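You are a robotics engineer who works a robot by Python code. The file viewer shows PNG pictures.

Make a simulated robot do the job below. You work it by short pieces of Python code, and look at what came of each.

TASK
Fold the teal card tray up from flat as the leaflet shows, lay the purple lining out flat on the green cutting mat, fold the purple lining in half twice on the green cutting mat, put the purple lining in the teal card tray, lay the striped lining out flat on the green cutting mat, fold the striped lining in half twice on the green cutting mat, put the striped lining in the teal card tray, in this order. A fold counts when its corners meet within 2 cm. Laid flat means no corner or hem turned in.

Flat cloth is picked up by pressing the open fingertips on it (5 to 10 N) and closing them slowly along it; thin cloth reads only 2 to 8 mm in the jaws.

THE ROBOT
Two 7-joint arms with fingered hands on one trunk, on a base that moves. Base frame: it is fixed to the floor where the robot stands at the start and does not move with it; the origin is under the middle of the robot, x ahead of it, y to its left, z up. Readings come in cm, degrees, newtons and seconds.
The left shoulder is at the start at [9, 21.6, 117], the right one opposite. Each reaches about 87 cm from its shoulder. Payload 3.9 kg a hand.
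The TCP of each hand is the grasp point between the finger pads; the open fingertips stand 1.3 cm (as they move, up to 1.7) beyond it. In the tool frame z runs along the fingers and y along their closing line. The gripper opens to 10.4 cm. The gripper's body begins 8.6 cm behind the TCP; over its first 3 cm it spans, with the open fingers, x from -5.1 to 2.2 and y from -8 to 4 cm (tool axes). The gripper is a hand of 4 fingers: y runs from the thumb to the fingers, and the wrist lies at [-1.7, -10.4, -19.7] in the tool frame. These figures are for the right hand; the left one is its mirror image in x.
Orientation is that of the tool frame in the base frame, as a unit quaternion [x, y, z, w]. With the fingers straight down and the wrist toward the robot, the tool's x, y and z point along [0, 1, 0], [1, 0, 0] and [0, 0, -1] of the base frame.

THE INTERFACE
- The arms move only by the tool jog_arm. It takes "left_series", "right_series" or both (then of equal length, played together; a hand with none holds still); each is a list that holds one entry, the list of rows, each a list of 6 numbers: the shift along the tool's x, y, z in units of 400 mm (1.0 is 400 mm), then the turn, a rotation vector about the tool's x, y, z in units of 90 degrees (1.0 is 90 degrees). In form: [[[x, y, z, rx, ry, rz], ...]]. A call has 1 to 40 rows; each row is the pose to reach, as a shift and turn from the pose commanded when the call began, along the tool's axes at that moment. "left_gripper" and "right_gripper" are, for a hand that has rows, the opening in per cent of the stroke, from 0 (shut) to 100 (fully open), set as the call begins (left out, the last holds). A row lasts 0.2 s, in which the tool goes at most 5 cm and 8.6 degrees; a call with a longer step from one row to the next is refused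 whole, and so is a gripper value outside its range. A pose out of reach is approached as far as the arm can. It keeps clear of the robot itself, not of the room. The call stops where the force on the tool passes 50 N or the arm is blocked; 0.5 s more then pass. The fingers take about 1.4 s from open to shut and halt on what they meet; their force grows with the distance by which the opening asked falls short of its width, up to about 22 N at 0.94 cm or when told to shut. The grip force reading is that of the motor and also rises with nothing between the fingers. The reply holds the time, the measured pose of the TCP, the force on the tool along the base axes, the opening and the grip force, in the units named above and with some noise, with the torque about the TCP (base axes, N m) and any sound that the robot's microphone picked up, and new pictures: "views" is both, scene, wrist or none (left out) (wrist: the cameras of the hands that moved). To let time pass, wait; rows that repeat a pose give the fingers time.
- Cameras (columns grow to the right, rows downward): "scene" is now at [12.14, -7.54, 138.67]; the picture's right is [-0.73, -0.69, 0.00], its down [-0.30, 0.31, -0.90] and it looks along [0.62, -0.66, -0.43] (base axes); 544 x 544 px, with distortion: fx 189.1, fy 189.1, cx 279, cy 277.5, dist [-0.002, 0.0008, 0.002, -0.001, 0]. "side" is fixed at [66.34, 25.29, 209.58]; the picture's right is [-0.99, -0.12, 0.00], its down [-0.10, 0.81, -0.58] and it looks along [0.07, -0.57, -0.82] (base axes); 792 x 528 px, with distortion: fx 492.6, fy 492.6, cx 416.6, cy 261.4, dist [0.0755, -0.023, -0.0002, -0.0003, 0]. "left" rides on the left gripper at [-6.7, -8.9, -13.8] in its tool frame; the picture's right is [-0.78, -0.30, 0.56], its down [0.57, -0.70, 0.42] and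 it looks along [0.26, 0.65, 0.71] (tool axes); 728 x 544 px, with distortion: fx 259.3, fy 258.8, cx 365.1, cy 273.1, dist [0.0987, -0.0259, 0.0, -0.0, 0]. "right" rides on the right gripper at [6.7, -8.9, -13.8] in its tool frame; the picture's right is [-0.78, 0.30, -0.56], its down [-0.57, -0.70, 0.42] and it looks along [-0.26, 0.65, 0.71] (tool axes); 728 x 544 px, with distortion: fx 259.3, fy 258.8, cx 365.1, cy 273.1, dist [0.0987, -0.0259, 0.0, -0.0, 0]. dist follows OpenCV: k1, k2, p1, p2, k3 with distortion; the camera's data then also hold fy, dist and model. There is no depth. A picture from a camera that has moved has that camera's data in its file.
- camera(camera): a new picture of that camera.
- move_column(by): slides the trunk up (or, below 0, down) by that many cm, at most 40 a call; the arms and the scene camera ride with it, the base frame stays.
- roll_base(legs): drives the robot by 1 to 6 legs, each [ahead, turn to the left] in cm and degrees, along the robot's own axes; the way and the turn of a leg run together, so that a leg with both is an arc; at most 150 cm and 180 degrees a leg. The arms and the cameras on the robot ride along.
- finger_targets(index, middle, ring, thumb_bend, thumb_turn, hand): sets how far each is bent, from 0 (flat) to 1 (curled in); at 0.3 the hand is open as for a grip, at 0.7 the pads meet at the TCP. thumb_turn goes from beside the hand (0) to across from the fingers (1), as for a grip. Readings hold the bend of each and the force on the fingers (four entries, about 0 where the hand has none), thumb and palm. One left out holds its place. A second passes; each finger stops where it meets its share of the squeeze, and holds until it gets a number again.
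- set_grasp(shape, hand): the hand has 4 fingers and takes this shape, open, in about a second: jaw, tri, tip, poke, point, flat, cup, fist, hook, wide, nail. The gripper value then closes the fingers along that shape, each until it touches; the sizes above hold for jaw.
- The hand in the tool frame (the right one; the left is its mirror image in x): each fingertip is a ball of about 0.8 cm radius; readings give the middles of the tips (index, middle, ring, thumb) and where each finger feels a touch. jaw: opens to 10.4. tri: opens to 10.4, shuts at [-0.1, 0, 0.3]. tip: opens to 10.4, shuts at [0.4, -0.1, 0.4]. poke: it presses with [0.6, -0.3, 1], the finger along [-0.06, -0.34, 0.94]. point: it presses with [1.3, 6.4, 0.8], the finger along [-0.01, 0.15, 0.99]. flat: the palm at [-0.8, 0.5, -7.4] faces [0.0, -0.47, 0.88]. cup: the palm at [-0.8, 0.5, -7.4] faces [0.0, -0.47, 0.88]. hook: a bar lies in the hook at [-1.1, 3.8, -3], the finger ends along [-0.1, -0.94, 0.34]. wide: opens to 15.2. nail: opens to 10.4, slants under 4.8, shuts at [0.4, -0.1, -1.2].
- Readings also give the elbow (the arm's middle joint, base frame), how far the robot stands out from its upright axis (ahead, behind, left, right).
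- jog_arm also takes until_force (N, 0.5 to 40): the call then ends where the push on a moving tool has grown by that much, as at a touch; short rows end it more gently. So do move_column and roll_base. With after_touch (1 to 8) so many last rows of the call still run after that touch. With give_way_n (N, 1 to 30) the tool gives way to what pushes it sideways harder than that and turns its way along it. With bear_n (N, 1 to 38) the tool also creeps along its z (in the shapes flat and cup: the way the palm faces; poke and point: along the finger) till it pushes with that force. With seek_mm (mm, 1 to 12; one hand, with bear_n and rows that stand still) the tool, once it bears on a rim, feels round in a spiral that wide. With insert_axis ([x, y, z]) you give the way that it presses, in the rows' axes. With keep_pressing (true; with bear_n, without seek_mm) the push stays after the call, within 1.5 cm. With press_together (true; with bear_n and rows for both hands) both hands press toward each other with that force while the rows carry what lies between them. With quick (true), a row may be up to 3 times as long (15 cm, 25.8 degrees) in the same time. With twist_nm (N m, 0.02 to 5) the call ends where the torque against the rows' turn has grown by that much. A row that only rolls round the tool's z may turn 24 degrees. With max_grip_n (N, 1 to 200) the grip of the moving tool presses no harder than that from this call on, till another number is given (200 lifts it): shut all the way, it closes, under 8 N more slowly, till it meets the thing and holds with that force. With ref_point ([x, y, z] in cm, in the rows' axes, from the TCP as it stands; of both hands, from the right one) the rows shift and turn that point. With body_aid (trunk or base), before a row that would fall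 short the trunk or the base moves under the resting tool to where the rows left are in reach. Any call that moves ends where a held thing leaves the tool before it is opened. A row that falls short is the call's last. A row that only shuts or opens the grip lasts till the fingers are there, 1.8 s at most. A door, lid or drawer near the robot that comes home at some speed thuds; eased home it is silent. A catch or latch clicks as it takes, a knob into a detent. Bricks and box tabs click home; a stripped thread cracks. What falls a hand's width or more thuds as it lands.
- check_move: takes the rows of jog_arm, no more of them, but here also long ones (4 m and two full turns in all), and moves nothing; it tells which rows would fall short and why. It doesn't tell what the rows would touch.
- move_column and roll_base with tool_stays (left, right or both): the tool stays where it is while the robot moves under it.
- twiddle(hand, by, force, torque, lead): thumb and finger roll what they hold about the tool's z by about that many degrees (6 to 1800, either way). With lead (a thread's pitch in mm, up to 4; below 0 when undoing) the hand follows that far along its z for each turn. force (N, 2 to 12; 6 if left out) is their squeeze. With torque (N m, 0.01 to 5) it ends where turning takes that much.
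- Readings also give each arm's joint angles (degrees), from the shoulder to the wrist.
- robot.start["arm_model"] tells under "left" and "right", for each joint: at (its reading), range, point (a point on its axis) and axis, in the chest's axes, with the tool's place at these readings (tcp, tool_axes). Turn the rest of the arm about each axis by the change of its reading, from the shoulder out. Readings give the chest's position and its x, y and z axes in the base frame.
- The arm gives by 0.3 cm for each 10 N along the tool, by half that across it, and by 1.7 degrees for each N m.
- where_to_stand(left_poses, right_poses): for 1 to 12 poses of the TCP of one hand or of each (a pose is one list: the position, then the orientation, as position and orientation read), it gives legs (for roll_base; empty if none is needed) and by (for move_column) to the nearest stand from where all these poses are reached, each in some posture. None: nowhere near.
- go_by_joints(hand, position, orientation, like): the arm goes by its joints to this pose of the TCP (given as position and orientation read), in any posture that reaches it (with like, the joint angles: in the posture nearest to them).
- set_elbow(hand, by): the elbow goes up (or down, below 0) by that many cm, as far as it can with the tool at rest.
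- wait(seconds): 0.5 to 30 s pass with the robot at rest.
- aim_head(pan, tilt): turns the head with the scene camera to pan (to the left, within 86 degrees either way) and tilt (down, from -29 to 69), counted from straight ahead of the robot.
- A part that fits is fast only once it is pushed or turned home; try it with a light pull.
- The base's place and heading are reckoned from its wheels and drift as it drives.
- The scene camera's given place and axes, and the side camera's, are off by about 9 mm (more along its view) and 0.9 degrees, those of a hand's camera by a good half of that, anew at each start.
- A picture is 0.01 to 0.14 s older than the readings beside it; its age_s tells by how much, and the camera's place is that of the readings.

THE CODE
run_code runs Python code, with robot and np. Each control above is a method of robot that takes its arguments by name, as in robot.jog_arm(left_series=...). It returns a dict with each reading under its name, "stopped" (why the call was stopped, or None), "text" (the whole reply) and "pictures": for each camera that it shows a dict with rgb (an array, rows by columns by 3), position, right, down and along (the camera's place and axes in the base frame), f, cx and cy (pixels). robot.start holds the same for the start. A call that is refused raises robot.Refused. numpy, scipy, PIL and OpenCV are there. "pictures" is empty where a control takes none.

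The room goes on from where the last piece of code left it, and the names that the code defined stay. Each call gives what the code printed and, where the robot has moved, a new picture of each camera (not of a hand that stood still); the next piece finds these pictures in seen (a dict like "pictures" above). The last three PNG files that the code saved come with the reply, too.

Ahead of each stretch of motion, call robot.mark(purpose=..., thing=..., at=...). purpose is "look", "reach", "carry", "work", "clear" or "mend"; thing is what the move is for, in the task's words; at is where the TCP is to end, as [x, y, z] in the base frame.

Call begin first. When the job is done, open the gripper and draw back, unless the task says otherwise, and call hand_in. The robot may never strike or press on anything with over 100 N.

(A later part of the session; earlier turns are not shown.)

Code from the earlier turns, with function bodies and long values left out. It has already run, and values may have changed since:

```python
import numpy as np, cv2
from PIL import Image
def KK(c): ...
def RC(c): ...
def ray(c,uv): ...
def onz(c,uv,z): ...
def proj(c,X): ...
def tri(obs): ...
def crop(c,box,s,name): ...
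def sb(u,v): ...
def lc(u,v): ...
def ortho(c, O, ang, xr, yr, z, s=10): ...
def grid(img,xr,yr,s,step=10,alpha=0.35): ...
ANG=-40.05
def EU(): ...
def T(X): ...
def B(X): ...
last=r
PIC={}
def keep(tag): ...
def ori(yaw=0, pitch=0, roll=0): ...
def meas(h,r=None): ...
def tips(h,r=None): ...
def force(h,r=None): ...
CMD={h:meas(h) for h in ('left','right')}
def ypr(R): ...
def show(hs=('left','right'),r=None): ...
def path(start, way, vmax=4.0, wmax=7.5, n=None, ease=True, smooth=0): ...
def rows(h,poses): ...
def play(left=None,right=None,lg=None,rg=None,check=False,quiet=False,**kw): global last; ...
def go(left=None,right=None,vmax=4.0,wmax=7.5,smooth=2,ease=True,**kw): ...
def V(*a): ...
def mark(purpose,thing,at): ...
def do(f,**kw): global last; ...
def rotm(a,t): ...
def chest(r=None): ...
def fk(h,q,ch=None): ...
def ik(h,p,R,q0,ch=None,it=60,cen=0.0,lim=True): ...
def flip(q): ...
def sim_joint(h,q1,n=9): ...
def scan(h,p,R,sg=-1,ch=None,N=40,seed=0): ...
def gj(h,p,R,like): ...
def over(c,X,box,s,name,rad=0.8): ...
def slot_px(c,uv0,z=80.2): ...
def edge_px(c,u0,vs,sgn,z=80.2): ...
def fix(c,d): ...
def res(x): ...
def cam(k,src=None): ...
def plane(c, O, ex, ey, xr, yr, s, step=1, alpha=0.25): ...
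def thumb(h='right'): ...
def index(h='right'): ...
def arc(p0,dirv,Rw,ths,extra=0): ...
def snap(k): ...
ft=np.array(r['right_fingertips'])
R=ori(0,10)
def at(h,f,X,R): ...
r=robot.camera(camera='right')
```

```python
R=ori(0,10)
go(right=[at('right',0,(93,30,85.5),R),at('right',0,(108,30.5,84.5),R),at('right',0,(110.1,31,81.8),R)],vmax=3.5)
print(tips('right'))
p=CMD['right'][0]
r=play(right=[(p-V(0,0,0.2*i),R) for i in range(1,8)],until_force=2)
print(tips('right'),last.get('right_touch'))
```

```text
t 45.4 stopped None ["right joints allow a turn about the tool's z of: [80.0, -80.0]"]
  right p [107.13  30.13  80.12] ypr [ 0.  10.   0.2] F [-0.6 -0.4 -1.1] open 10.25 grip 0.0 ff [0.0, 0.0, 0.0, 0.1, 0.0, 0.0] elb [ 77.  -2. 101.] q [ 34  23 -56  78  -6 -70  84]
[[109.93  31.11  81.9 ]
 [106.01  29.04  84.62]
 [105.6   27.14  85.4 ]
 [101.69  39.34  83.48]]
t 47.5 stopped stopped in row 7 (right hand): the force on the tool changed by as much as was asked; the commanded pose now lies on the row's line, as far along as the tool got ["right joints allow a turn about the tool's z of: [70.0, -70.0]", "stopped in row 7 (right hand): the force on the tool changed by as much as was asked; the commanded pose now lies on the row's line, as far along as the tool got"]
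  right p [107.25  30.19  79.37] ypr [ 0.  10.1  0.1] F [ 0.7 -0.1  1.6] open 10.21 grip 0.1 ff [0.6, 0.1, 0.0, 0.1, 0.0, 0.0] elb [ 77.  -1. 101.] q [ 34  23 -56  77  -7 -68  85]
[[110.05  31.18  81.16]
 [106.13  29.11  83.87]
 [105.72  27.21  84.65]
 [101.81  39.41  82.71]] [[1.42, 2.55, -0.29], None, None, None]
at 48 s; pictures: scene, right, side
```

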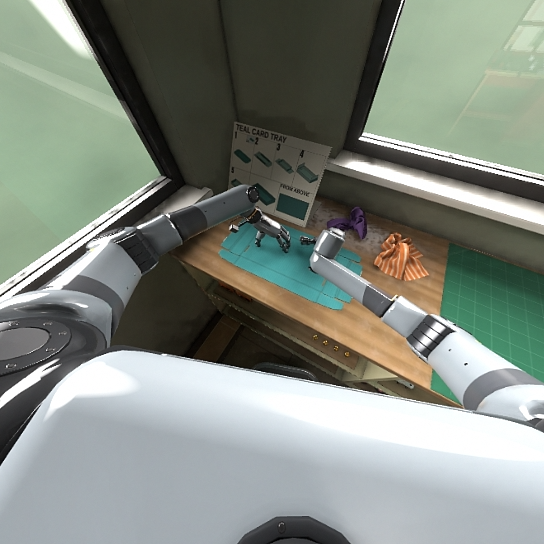

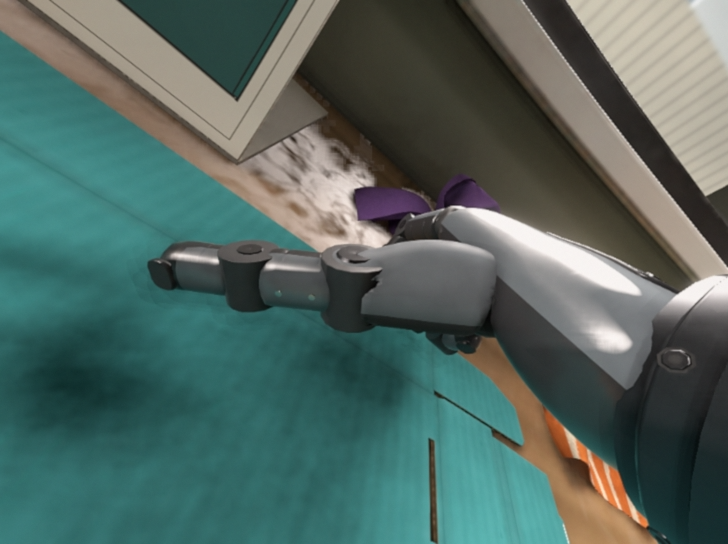

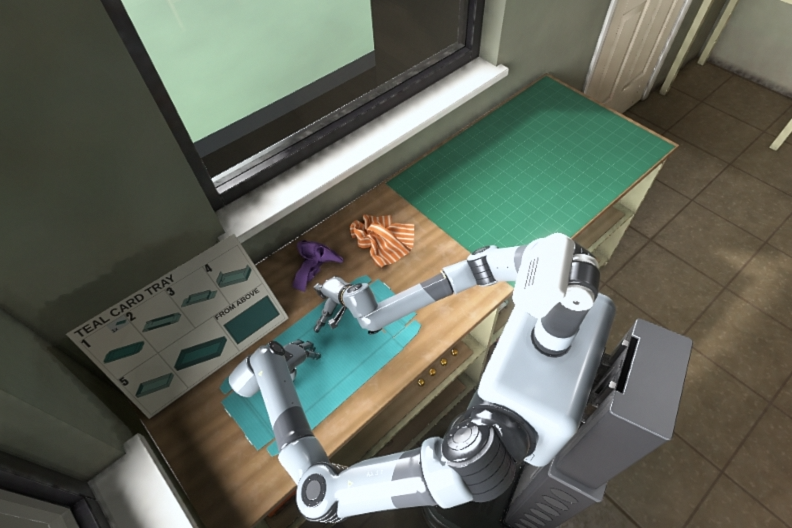

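```python
mark("work","teal card tray",V(106,30.2,79.3))
xr=(96,114);yr=(14,56)
Image.fromarray(grid(ortho(cam('right'),(0,0),ANG,xr,yr,80.2,25),xr,yr,25,1,0.2)).save('c.png')
p=CMD['right'][0]
r=play(right=[(p-V(d,0,0),R) for d in (0,0.25,0.5,0.7,0.85,1.0,1.1,1.1)],bear_n=2.5)
print(index(),last.get('right_touch'),last['right_fingertips'][0],last.get('right_mean force'))
cl=snap('left');Image.fromarray(cl['rgb']).save('a.png')
```

```text
t 51.0 stopped None ["right joints allow a turn about the tool's z of: [80.0, -80.0]"]
  right p [106.24  30.08  79.12] ypr [-0.2  9.8  0.2] F [ 3.4 -1.1  4.6] open 10.4 grip 3.0 ff [4.9, 0.1, 0.0, 0.0, 0.0, 0.1] elb [ 76.  -2. 101.] q [ 32  23 -56  78  -8 -69  85]
[109.33  31.12  80.78] [[1.11, 2.88, -0.48], None, None, None] [1.05, 3.33, -1.1] None
at 52 s; pictures: scene, right, side, c.png, a.png
```

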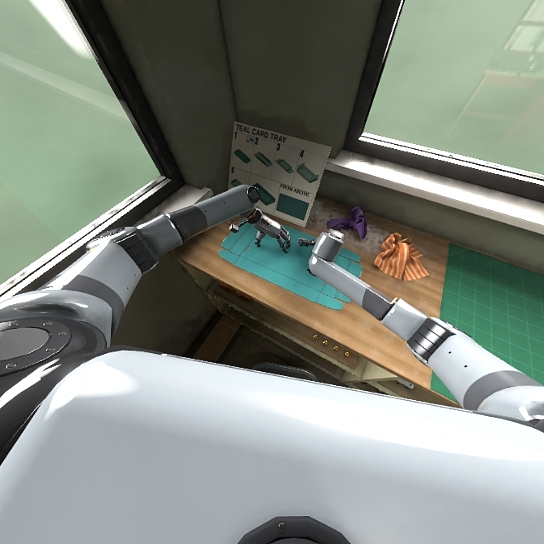

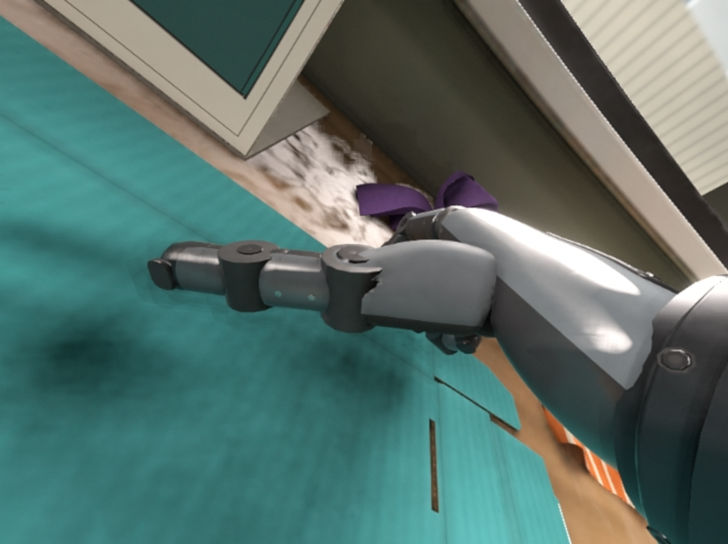

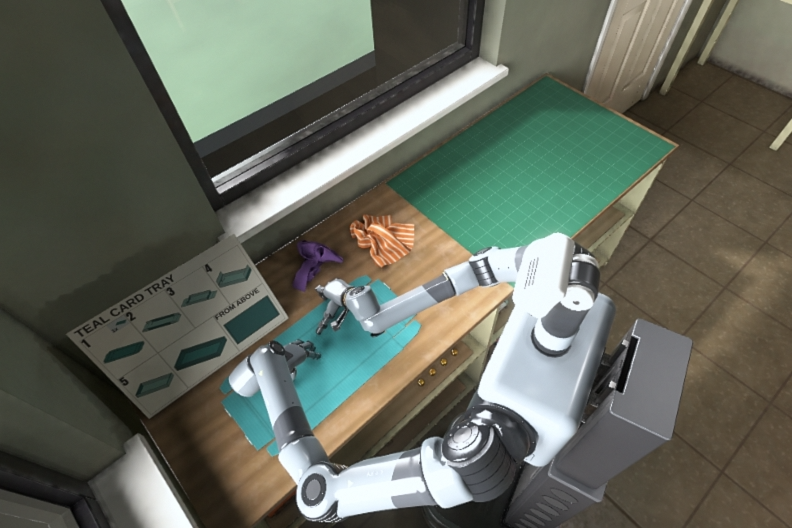

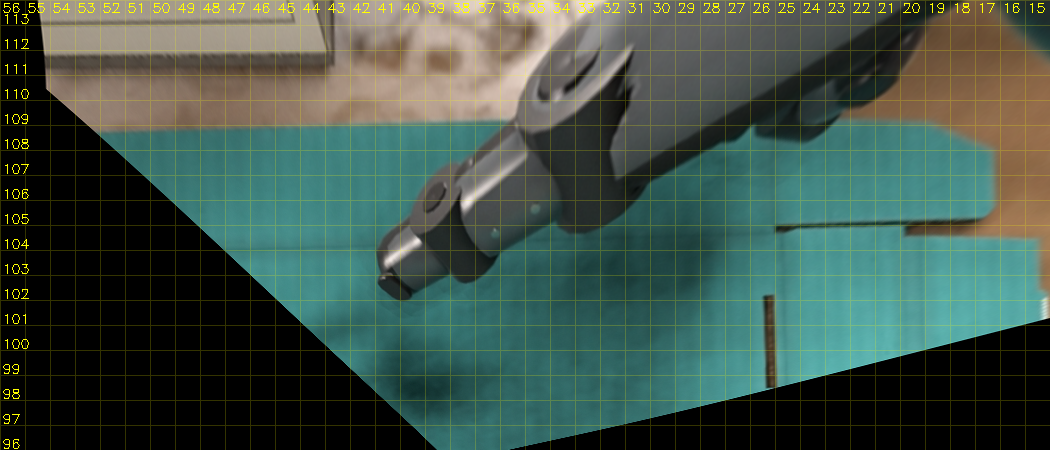

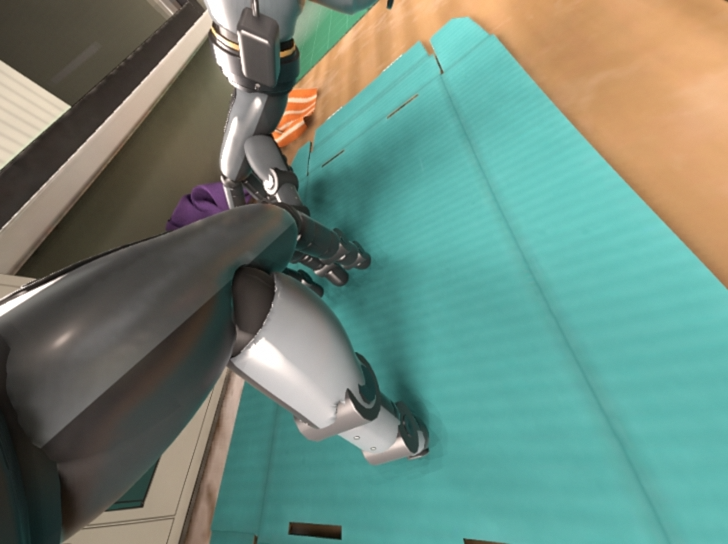

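```python
keep('p6')
p,_=CMD['right'];print(p)
r=play(right=[(V(p[0],p[1],79.2),R),(V(p[0]-0.1,p[1],79.3),R),(V(p[0]-0.3,p[1],79.3),R),(V(p[0]-0.5,p[1],79.3),R),(V(p[0]-0.5,p[1],79.3),R),(V(p[0]-0.5,p[1],79.3),R)])
print(index(),last.get('right_touch'),last['right_fingertips'][0],T(last.get('right_mean force')))
xr=(96,114);yr=(14,56)
Image.fromarray(np.vstack([grid(ortho(c,(0,0),ANG,xr,yr,80.2,25),xr,yr,25,1,0.2) for c in (cam('right',PIC['p6']),snap('right'))])).save('c.png')
```

```text
[106.2   30.1   78.99]
t 54.9 stopped None ["right joints allow a turn about the tool's z of: [80.0, -80.0]"]
  right p [105.71  30.14  79.43] ypr [ 0.2 10.1 -0.4] F [ 4.4 -0.2  1.1] open 10.53 grip 2.1 ff [5.3, 0.0, 0.0, 0.0, 0.1, 0.0] elb [ 76.  -2. 100.] q [ 32  23 -56  80  -8 -70  85]
[108.98  31.12  81.13] [[1.3, 3.09, -0.31], None, None, None] [0.96, 3.52, -1.11] [4.08 0.53 1.52]
at 56 s; pictures: scene, right, side, c.png
```

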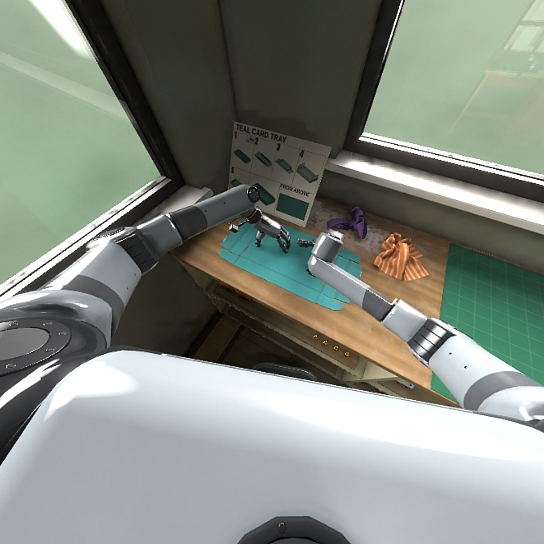

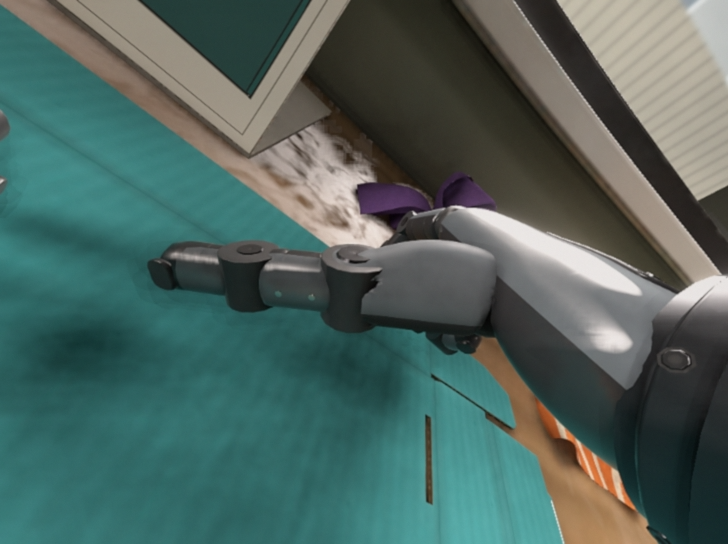

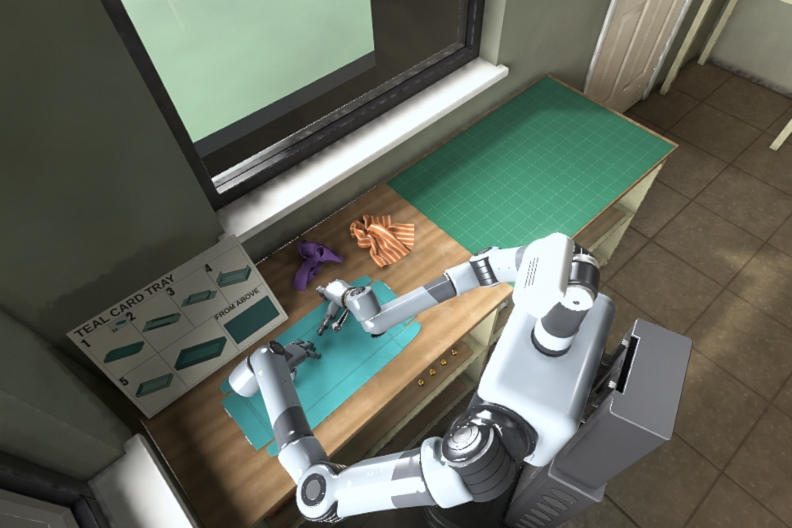

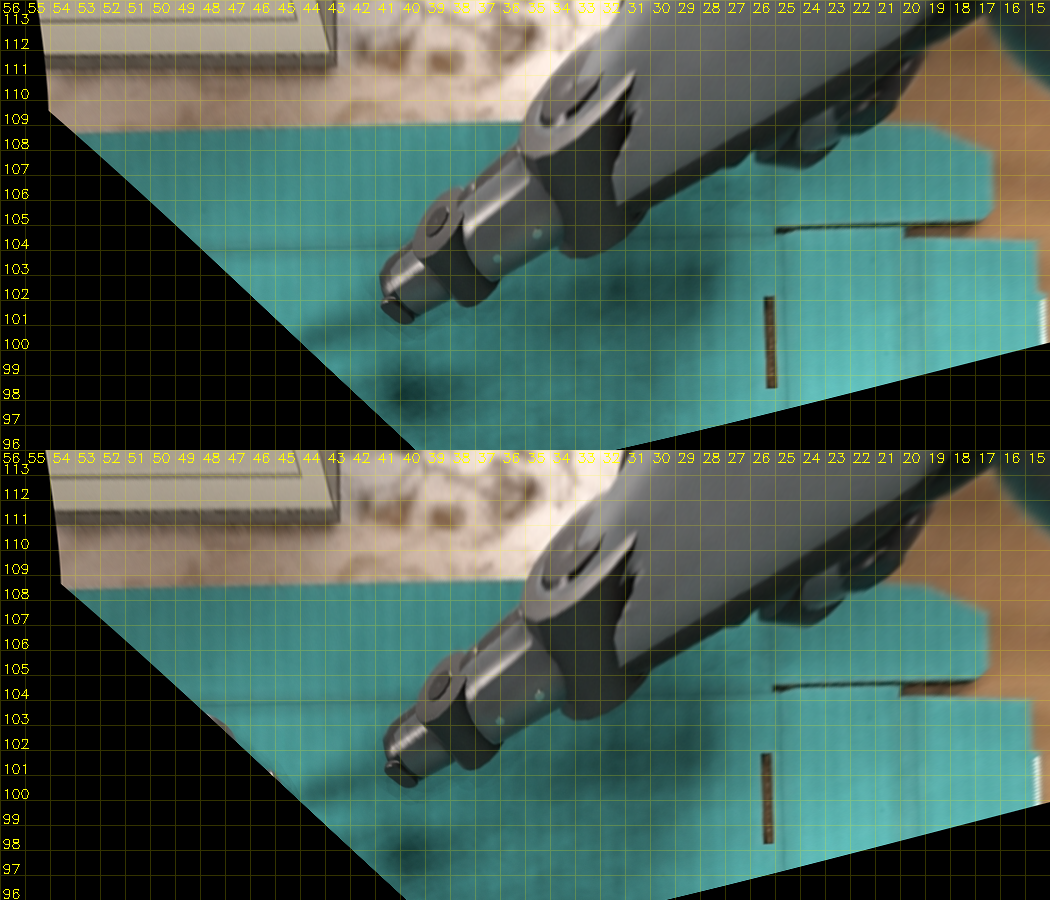

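```python
keep('p7')
pf0=CMD['right'][0].copy()
r=play(right=[(p,R) for p in arc(pf0,(-1,0,0),4.7,[2,5,9,13,17,20,20,20])])
print(index(),last.get('right_touch'),last['right_fingertips'][0],T(last.get('right_mean force')))
```

```text
t 59.3 stopped None ["right joints allow a turn about the tool's z of: [90.0, -80.0]"]
  right p [105.33  30.16  80.85] ypr [ 0.4 10.  -0.5] F [ 0.5 -0.1 -1. ] open 10.27 grip 0.1 ff [0.1, 0.0, 0.1, 0.0, 0.1, 0.1] elb [ 76.  -2. 100.] q [ 32  24 -55  83  -8 -73  83]
[108.16  31.23  82.52] None [1.04, 3.08, -1.16] [ 0.01  0.11 -0.27]
at 60 s; pictures: scene, right, side
```

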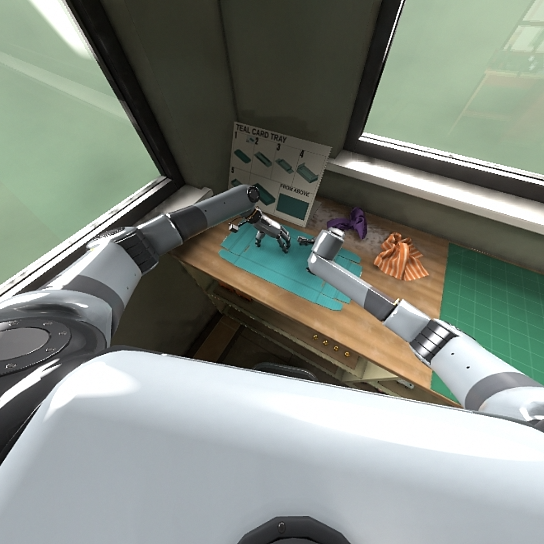

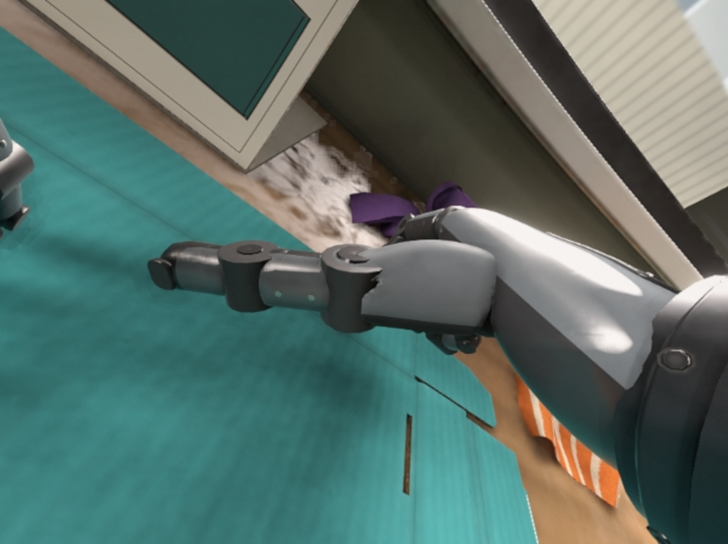

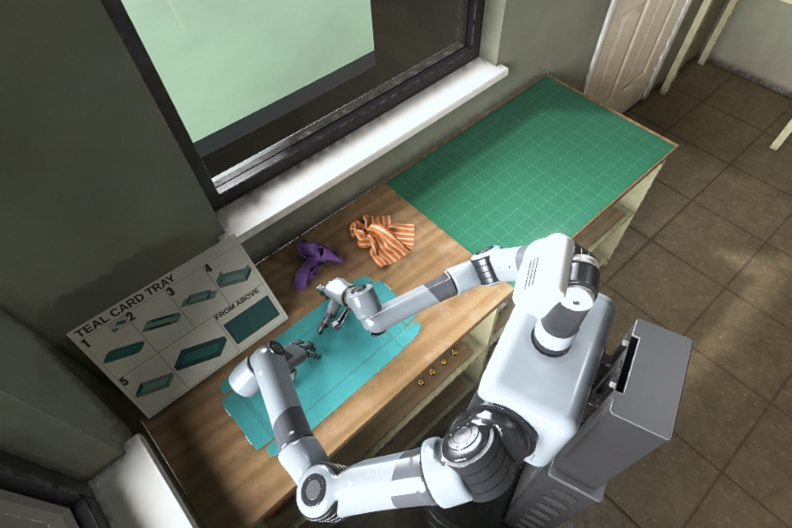

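```python
CMD['left']=meas('left')
pl=CMD['left'][0]
mark("reach","teal card tray",V(92.7,49,83.5))
go(left=[(pl+V(0,0,2),ori(-70,1.5)),(V(92.7,49,83.5),ori(0,1.5))],right=[(V(104,26,85),ori(0,6)),(V(98,18,88),ori(20,-10))])
do('set_grasp',shape='nail',hand='right')
r=do('roll_base',legs=[[-8,0],[-8,-20]],tool_stays='left')
show();print(T(r['robot x, y, heading'][:2]+[0]),r['robot x, y, heading'])
CMD={h:meas(h) for h in ('left','right')}
```

```text
t 64.0 stopped None ["left joints allow a turn about the tool's z of: [200.0, -120.0]", "right joints allow a turn about the tool's z of: [50.0, -220.0]"]
  left p [92.51 49.13 82.64] ypr [0.4 0.5 0.8] F [-0.1  0.4 -0.4] open 10.01 grip 0.1 ff [0.1, 0.0, 0.0, 0.0, 0.1, 0.0] elb [ 49.  63. 105.] q [ 28  47 -54 105  24 -55  44]
  right p [98.06 18.1  88.14] ypr [ 20.4 -10.1  -0.3] F [-0.6  0.   0.3] open 10.27 grip 0.0 ff [0.1, 0.0, 0.0, 0.0, 0.0, 0.1] elb [ 74. -16. 104.] q [ 20  48 -38 119  29 -81  52]
t 70.6 stopped None []
  left p [92.49 49.15 82.61] ypr [0.2 0.4 1.3] F [-0.2  0.5 -1.3] open 10.01 grip 0.0 ff [0.0, 0.0, 0.1, 0.0, 0.0, 0.0] elb [ 48.  58. 109.] q [ 28  57 -44  86  39 -45  39]
  right p [79.43 -4.96 87.97] ypr [ -0.1 -10.   -0.3] F [-1.  -0.3  0.5] open 10.04 grip 0.0 ff [0.0, 0.0, 0.1, 0.0, 0.0, 0.1] elb [ 46. -28. 104.] q [ 20  48 -38 119  29 -82  52]
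[27.19 13.72  0.  ] [29.64, -6.99, -40.3]
at 71 s; pictures: scene, right, left, side
```

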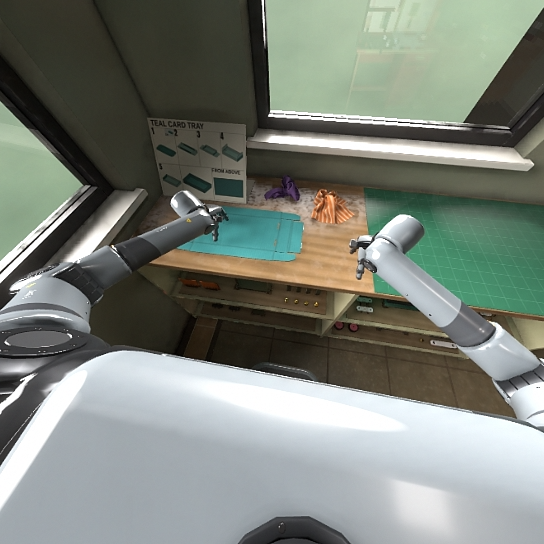

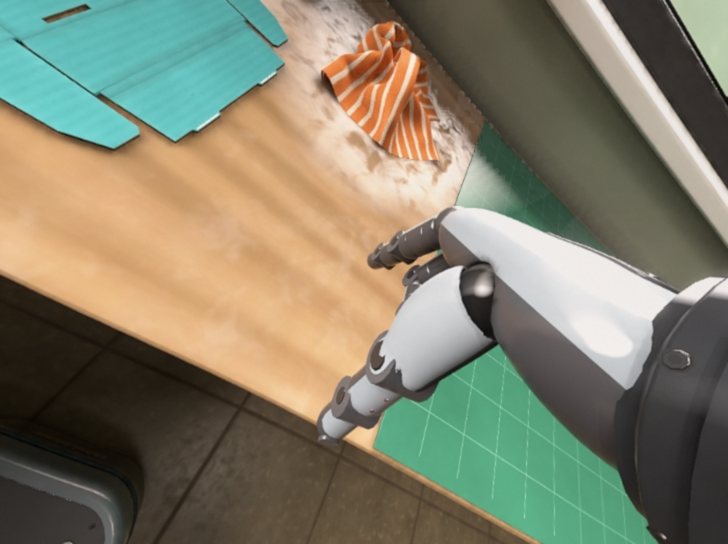

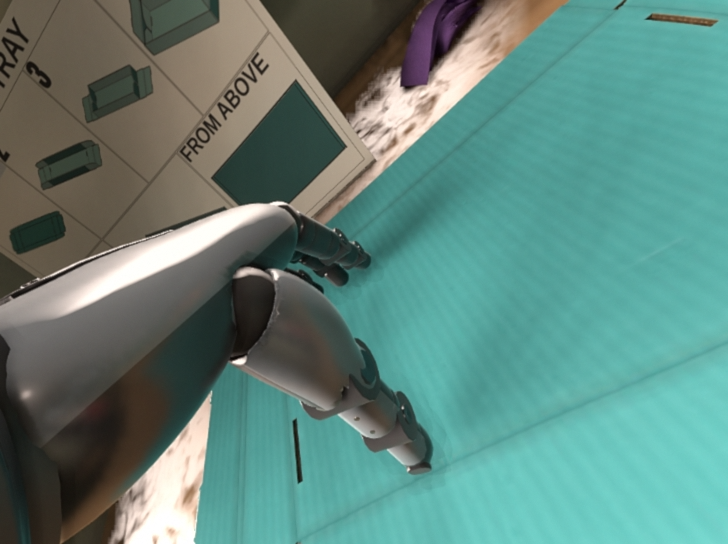

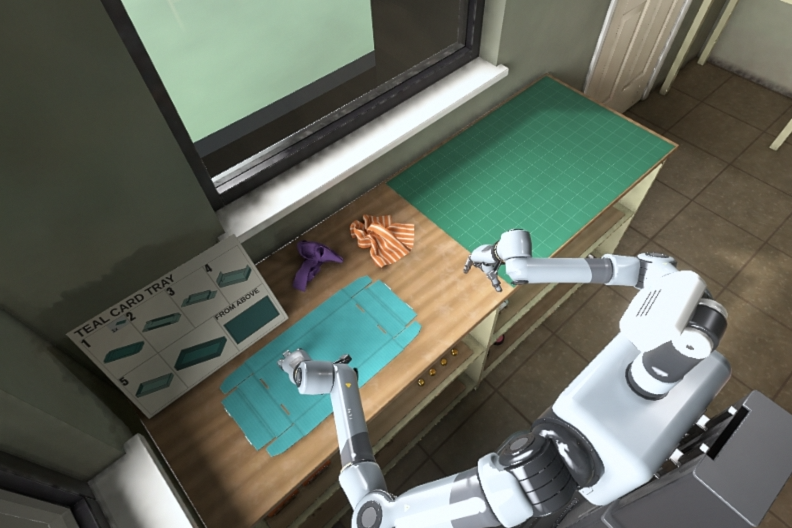

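```python
keep('p8')
xr=(68,114);yr=(-18,72)
Image.fromarray(np.vstack([grid(ortho(cam(k),(0,0),ANG,xr,yr,z,14),xr,yr,14,2,0.2) for k,z in (('left',80.2),('right',80.05))])).save('a.png')
Image.fromarray(grid(ortho(cam('scene'),(0,0),ANG,xr,yr,80.05,14),xr,yr,14,2,0.2)).save('b.png')
```

```text
at 71 s; pictures: a.png, b.png
```

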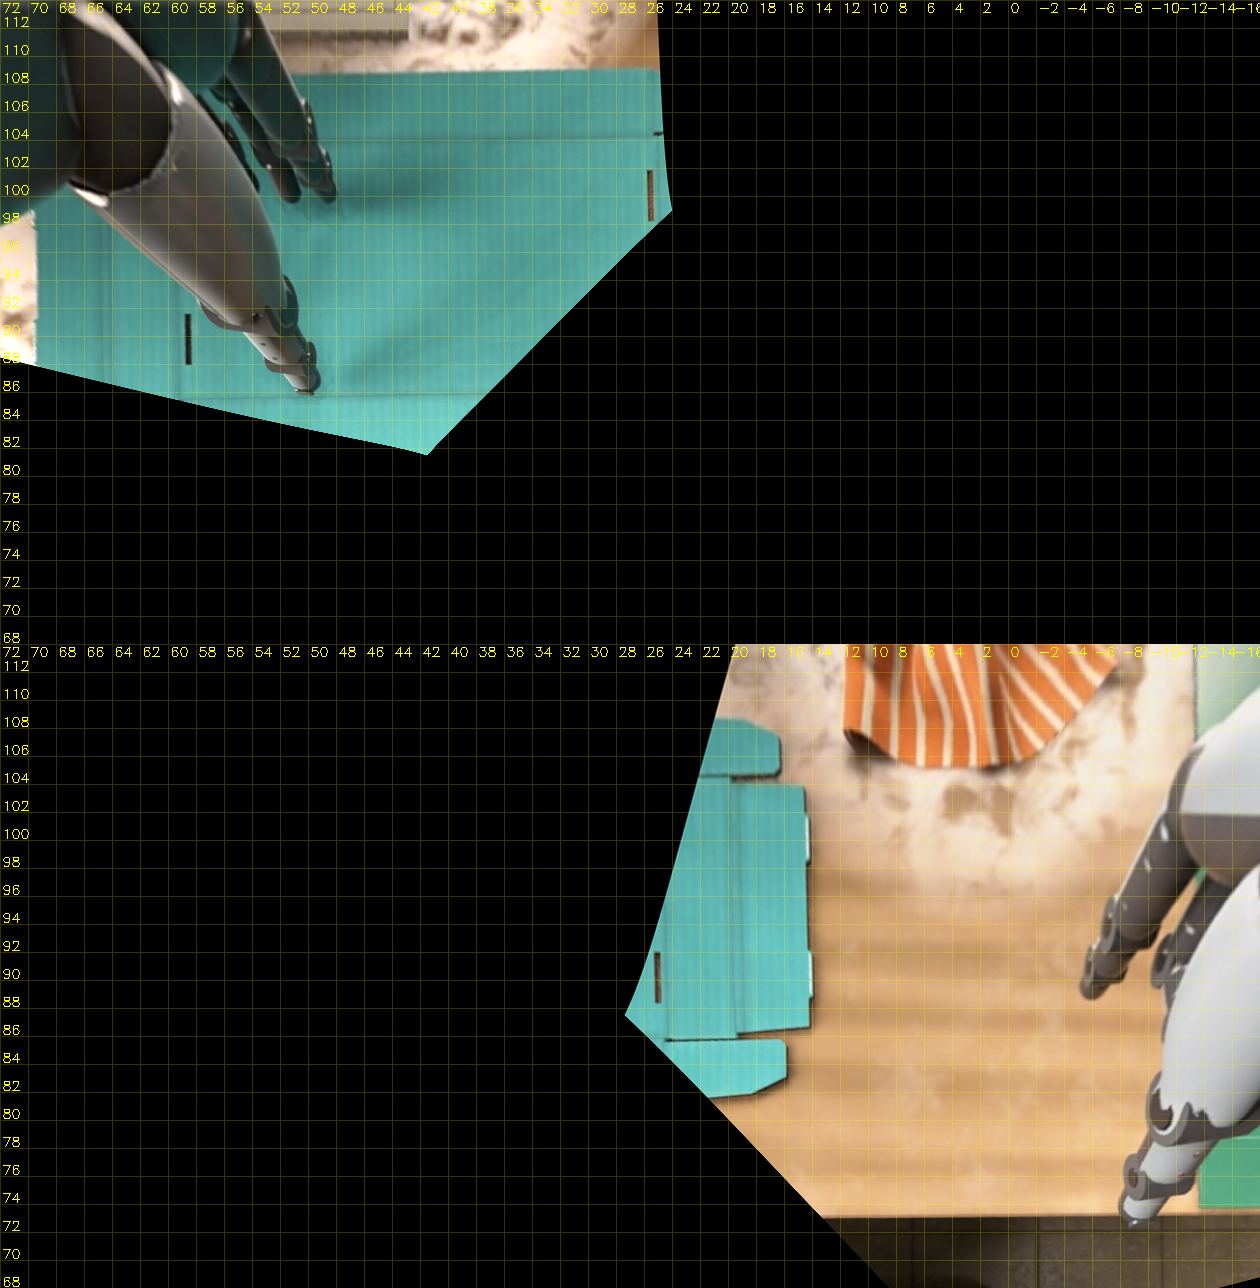

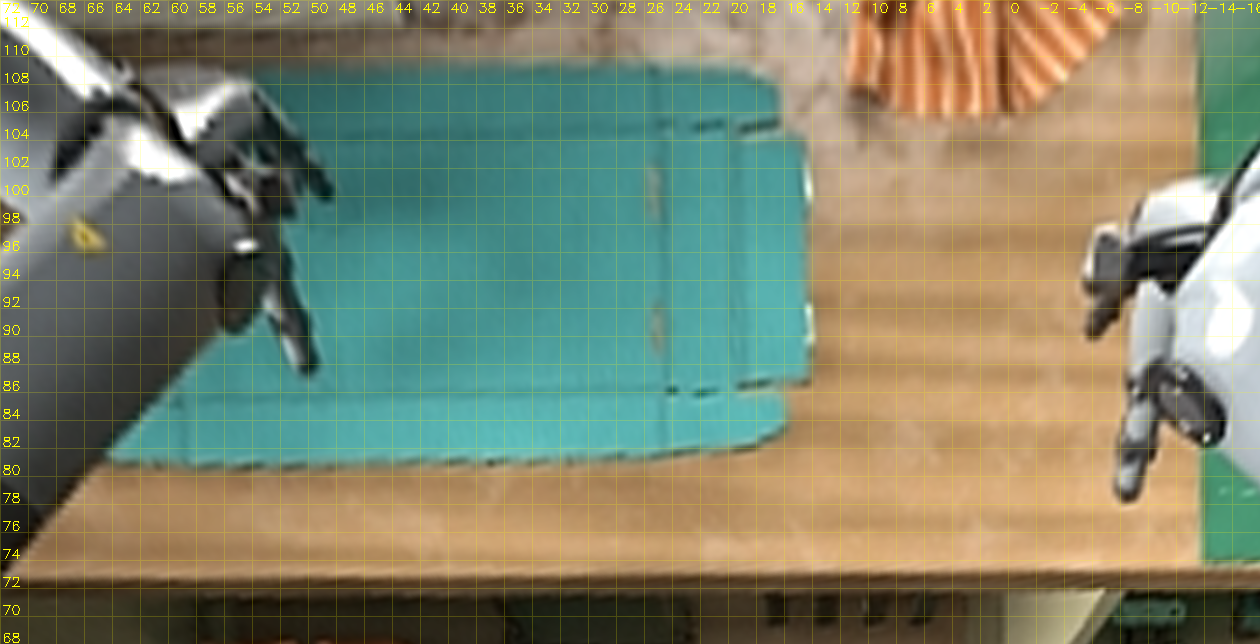

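```python
mark("carry","teal card tray",V(75.7,27,81.3))
RL=ori(0,1.5)
play(left=[(V(93,49,82.2),RL),(V(93,49,81.8),RL)]+[(V(93,49,81.8-0.25*i),RL) for i in range(1,5)],until_force=3,lg=100)
p=CMD['left'][0]
play(left=[(p,RL)]*3+path((p,RL),[(p+V(-7,-3,0),RL)],vmax=1.5),bear_n=10,keep_pressing=True)
print(tips('left'))
xr=(68,114);yr=(-18,72)
Image.fromarray(np.vstack([grid(ortho(snap(k),(0,0),ANG,xr,yr,z,14),xr,yr,14,2,0.2) for k,z in (('left',80.2),('right',80.2))])).save('a.png')
```

```text
t 72.5 stopped stopped in row 6 (left hand): the force on the tool changed by as much as was asked; the commanded pose now lies on the row's line, as far along as the tool got ["left joints allow a turn about the tool's z of: [70.0, -110.0]", "stopped in row 6 (left hand): the force on the tool changed by as much as was asked; the commanded pose now lies on the row's line, as far along as the tool got"]
  left p [92.99 49.1  81.48] ypr [0.4 1.7 0.1] F [0.3 0.4 1.3] open 10.0 grip 0.1 ff [0.0, 0.6, 0.0, 0.1, 0.5, 0.1] elb [ 48.  57. 108.] q [ 28  56 -44  83  38 -42  39]
t 75.0 stopped None ["left joints allow a turn about the tool's z of: [30.0, -160.0]"]
  left p [86.39 46.02 81.26] ypr [-0.3  1.8  0.2] F [ 3.   1.6 10.6] open 9.4 grip 0.0 ff [0.0, 7.2, 0.0, 0.0, 3.7, 0.0] elb [ 43.  59. 108.] q [ 16  60 -40 100  28 -45  48]
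[[92.29 44.76 81.16]
 [92.46 47.06 81.19]
 [92.49 49.45 81.4 ]
 [80.47 45.91 80.99]]
at 76 s; pictures: scene, left, side, a.png
```

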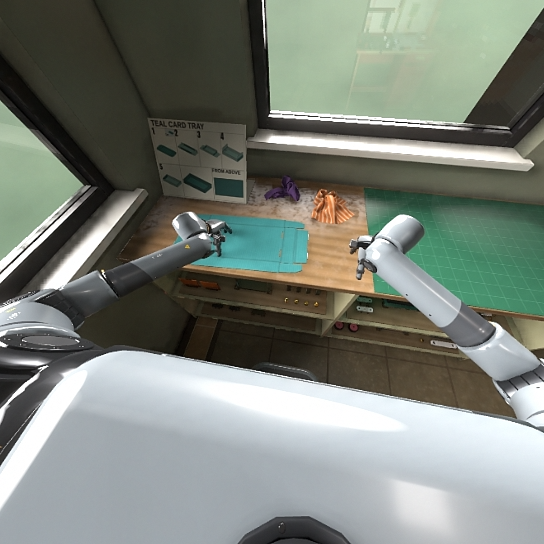

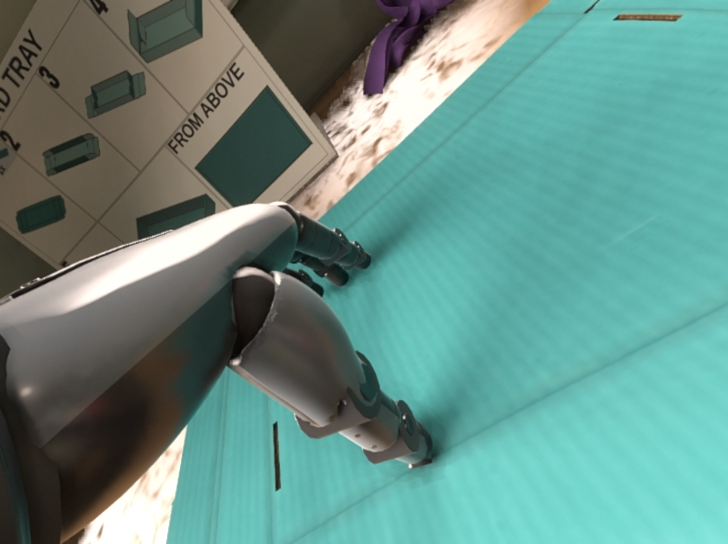

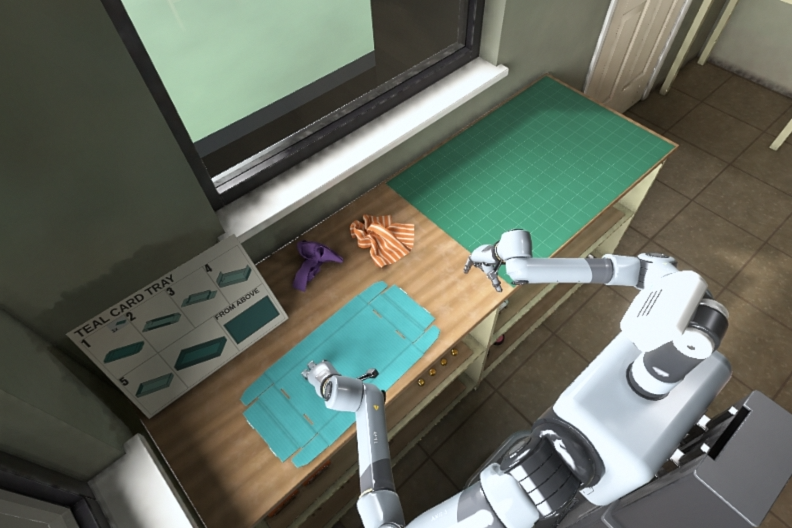

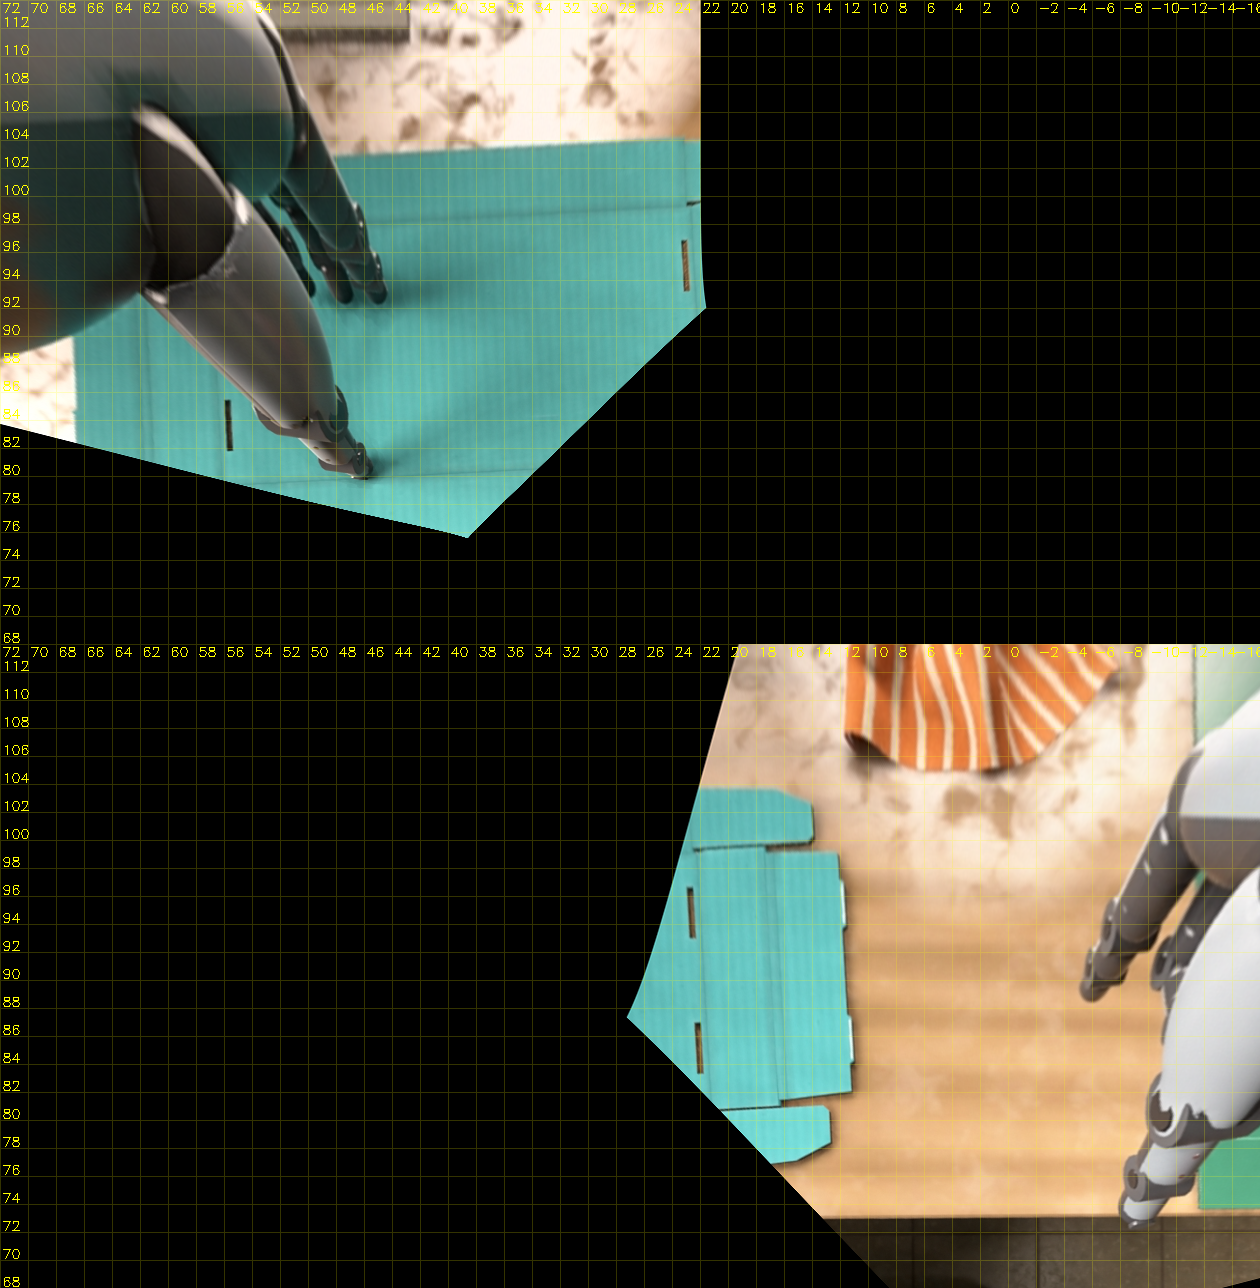

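```python
CMD['left']=meas('left');p=CMD['left'][0]
RL=ori(-3.5,1.8)
play(left=path(CMD['left'],[(V(75.0,27,p[2]),RL)],vmax=1.8),bear_n=10,keep_pressing=True)
print(tips('left'))
xr=(60,100);yr=(-18,62)
Image.fromarray(np.vstack([grid(ortho(snap(k),(0,0),ANG,xr,yr,z,14),xr,yr,14,2,0.2) for k,z in (('left',80.2),('right',80.2))])).save('a.png')
```

```text
t 79.3 stopped None ["left joints allow a turn about the tool's z of: [250.0, -90.0]"]
  left p [74.89 27.12 81.34] ypr [-3.4  2.3  0. ] F [ 1.6  4.9 13.5] open 9.68 grip 0.1 ff [0.1, 8.0, 0.1, 0.0, 5.4, 0.0] elb [ 40.  54. 101.] q [  7  45 -50 120  -1 -66  62]
[[80.72 25.54 81.28]
 [80.89 27.86 81.18]
 [81.18 30.21 81.51]
 [69.04 27.57 81.02]]
at 81 s; pictures: scene, left, side, a.png
```

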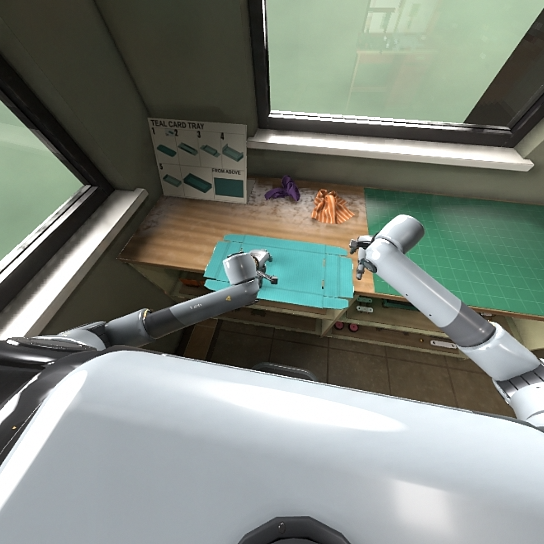

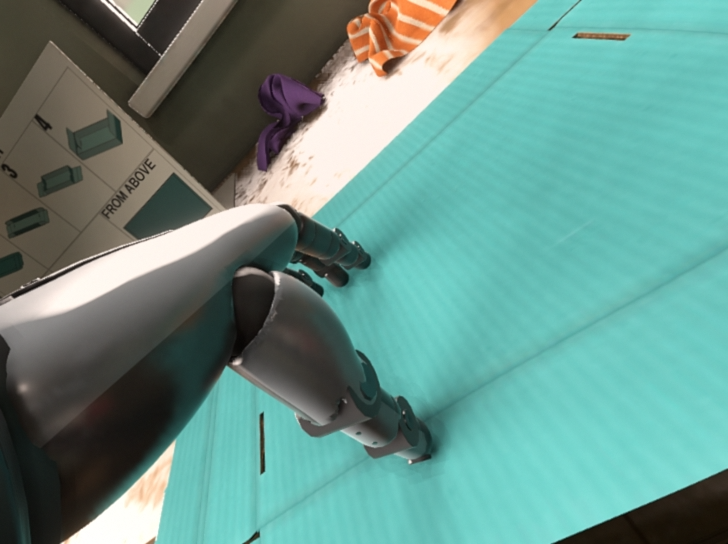

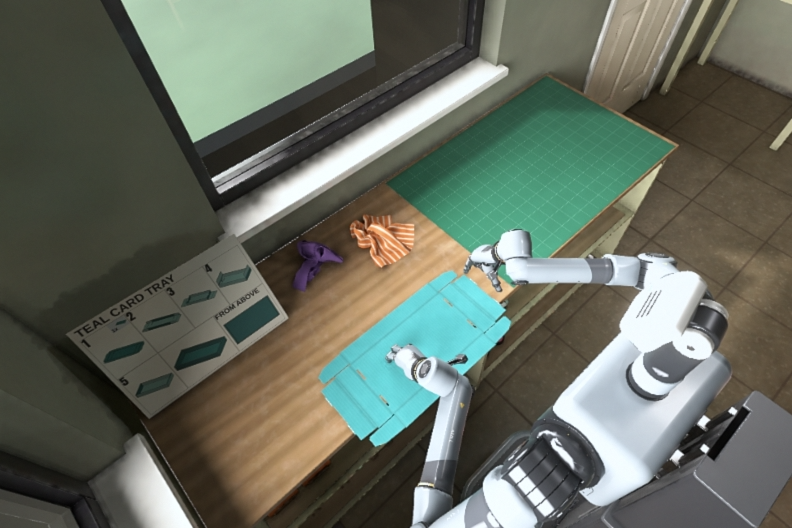

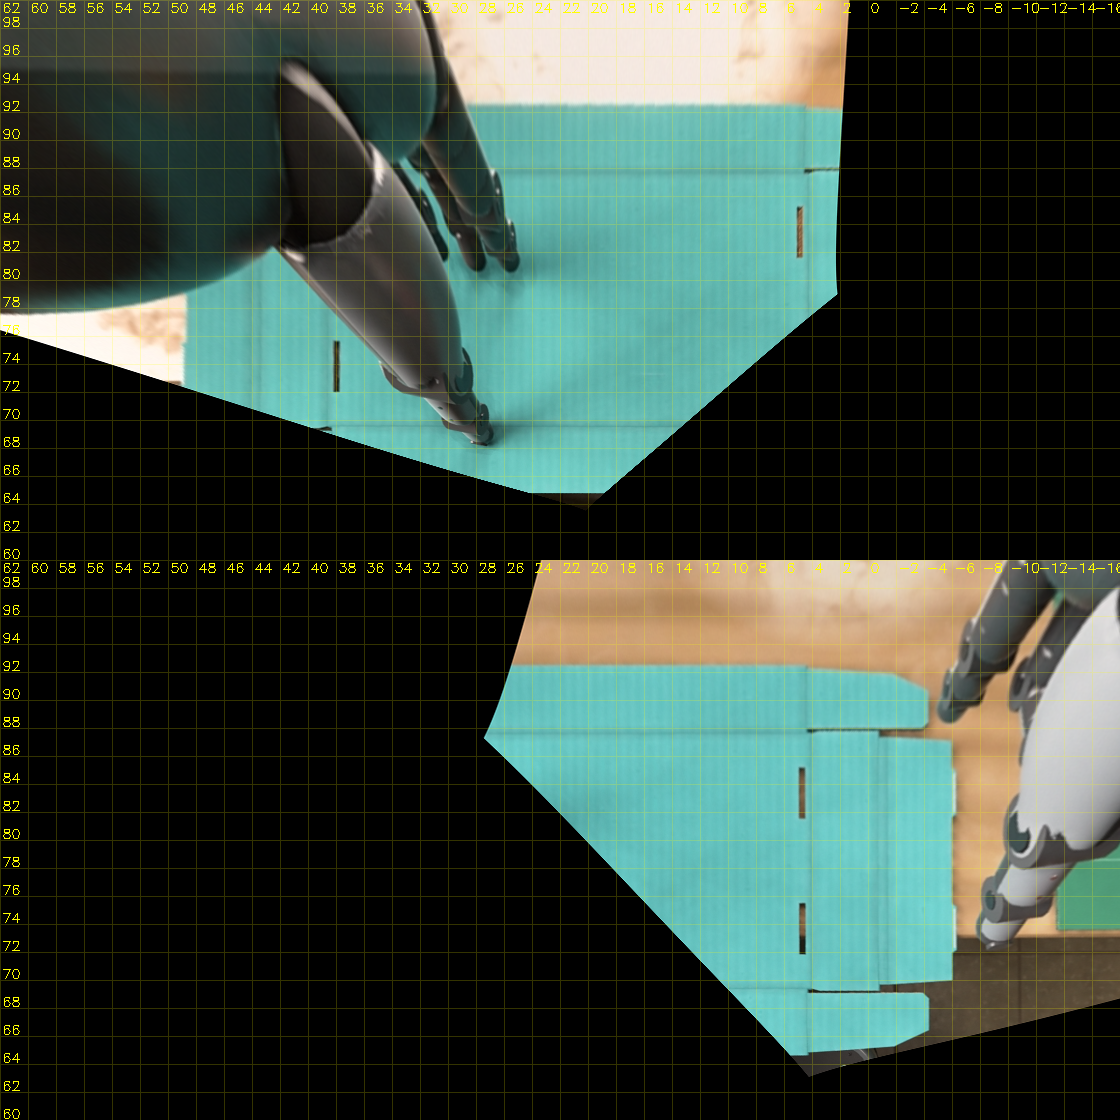

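```python
mark("reach","teal card tray",V(92,12,82))
r=do('set_grasp',shape='hook',hand='right');print(r['right_fingertips'],r['right_bend'])
CMD['right']=meas('right')
RR=ori(0,-10)
go(right=[(V(88,5,87),RR),(V(92,12,85),RR)],vmax=3.5)
print(last['right_fingertips'],last['right_bend'],tips('right'));show(['left'])
```

```text
[[1.1, 3.58, -1.41], [-1.08, 4.07, -0.77], [-3.29, 3.32, -1.51], [4.93, 4.88, -4.21]] [0.56, 0.49, 0.55, 0.76, 0.12]
t 86.4 stopped None ["right joints allow a turn about the tool's z of: [60.0, -80.0]"]
  right p [92.03 12.05 84.81] ypr [-0.1 -9.9 -0.2] F [-0.1 -0.3 -0.9] open 4.02 grip 0.0 ff [0.0, 0.0, 0.0, 0.1, 0.0, 0.0] elb [ 58. -12. 105.] q [ 47  17 -51  73  25 -75  55]
[[0.91, 3.4, -1.55], [-1.08, 3.76, -0.95], [-3.24, 3.21, -1.45], [4.96, 4.85, -4.09]] [0.59, 0.52, 0.58, 0.75, 0.14] [[95.64 12.96 85.75]
 [95.89 10.97 85.11]
 [95.44  8.81 85.7 ]
 [97.51 17.02 87.99]]
t 86.4 stopped None ["right joints allow a turn about the tool's z of: [60.0, -80.0]"]
  left p [74.72 27.11 81.41] ypr [-3.3  1.8 -0.2] F [ 0.4  1.5 10.5] open 9.26 grip 0.1 ff [0.0, 4.9, 0.1, 0.1, 5.3, 0.1] elb [ 40.  54. 101.] q [  7  45 -50 120   0 -66  62]
at 87 s; pictures: scene, right, left, side
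```

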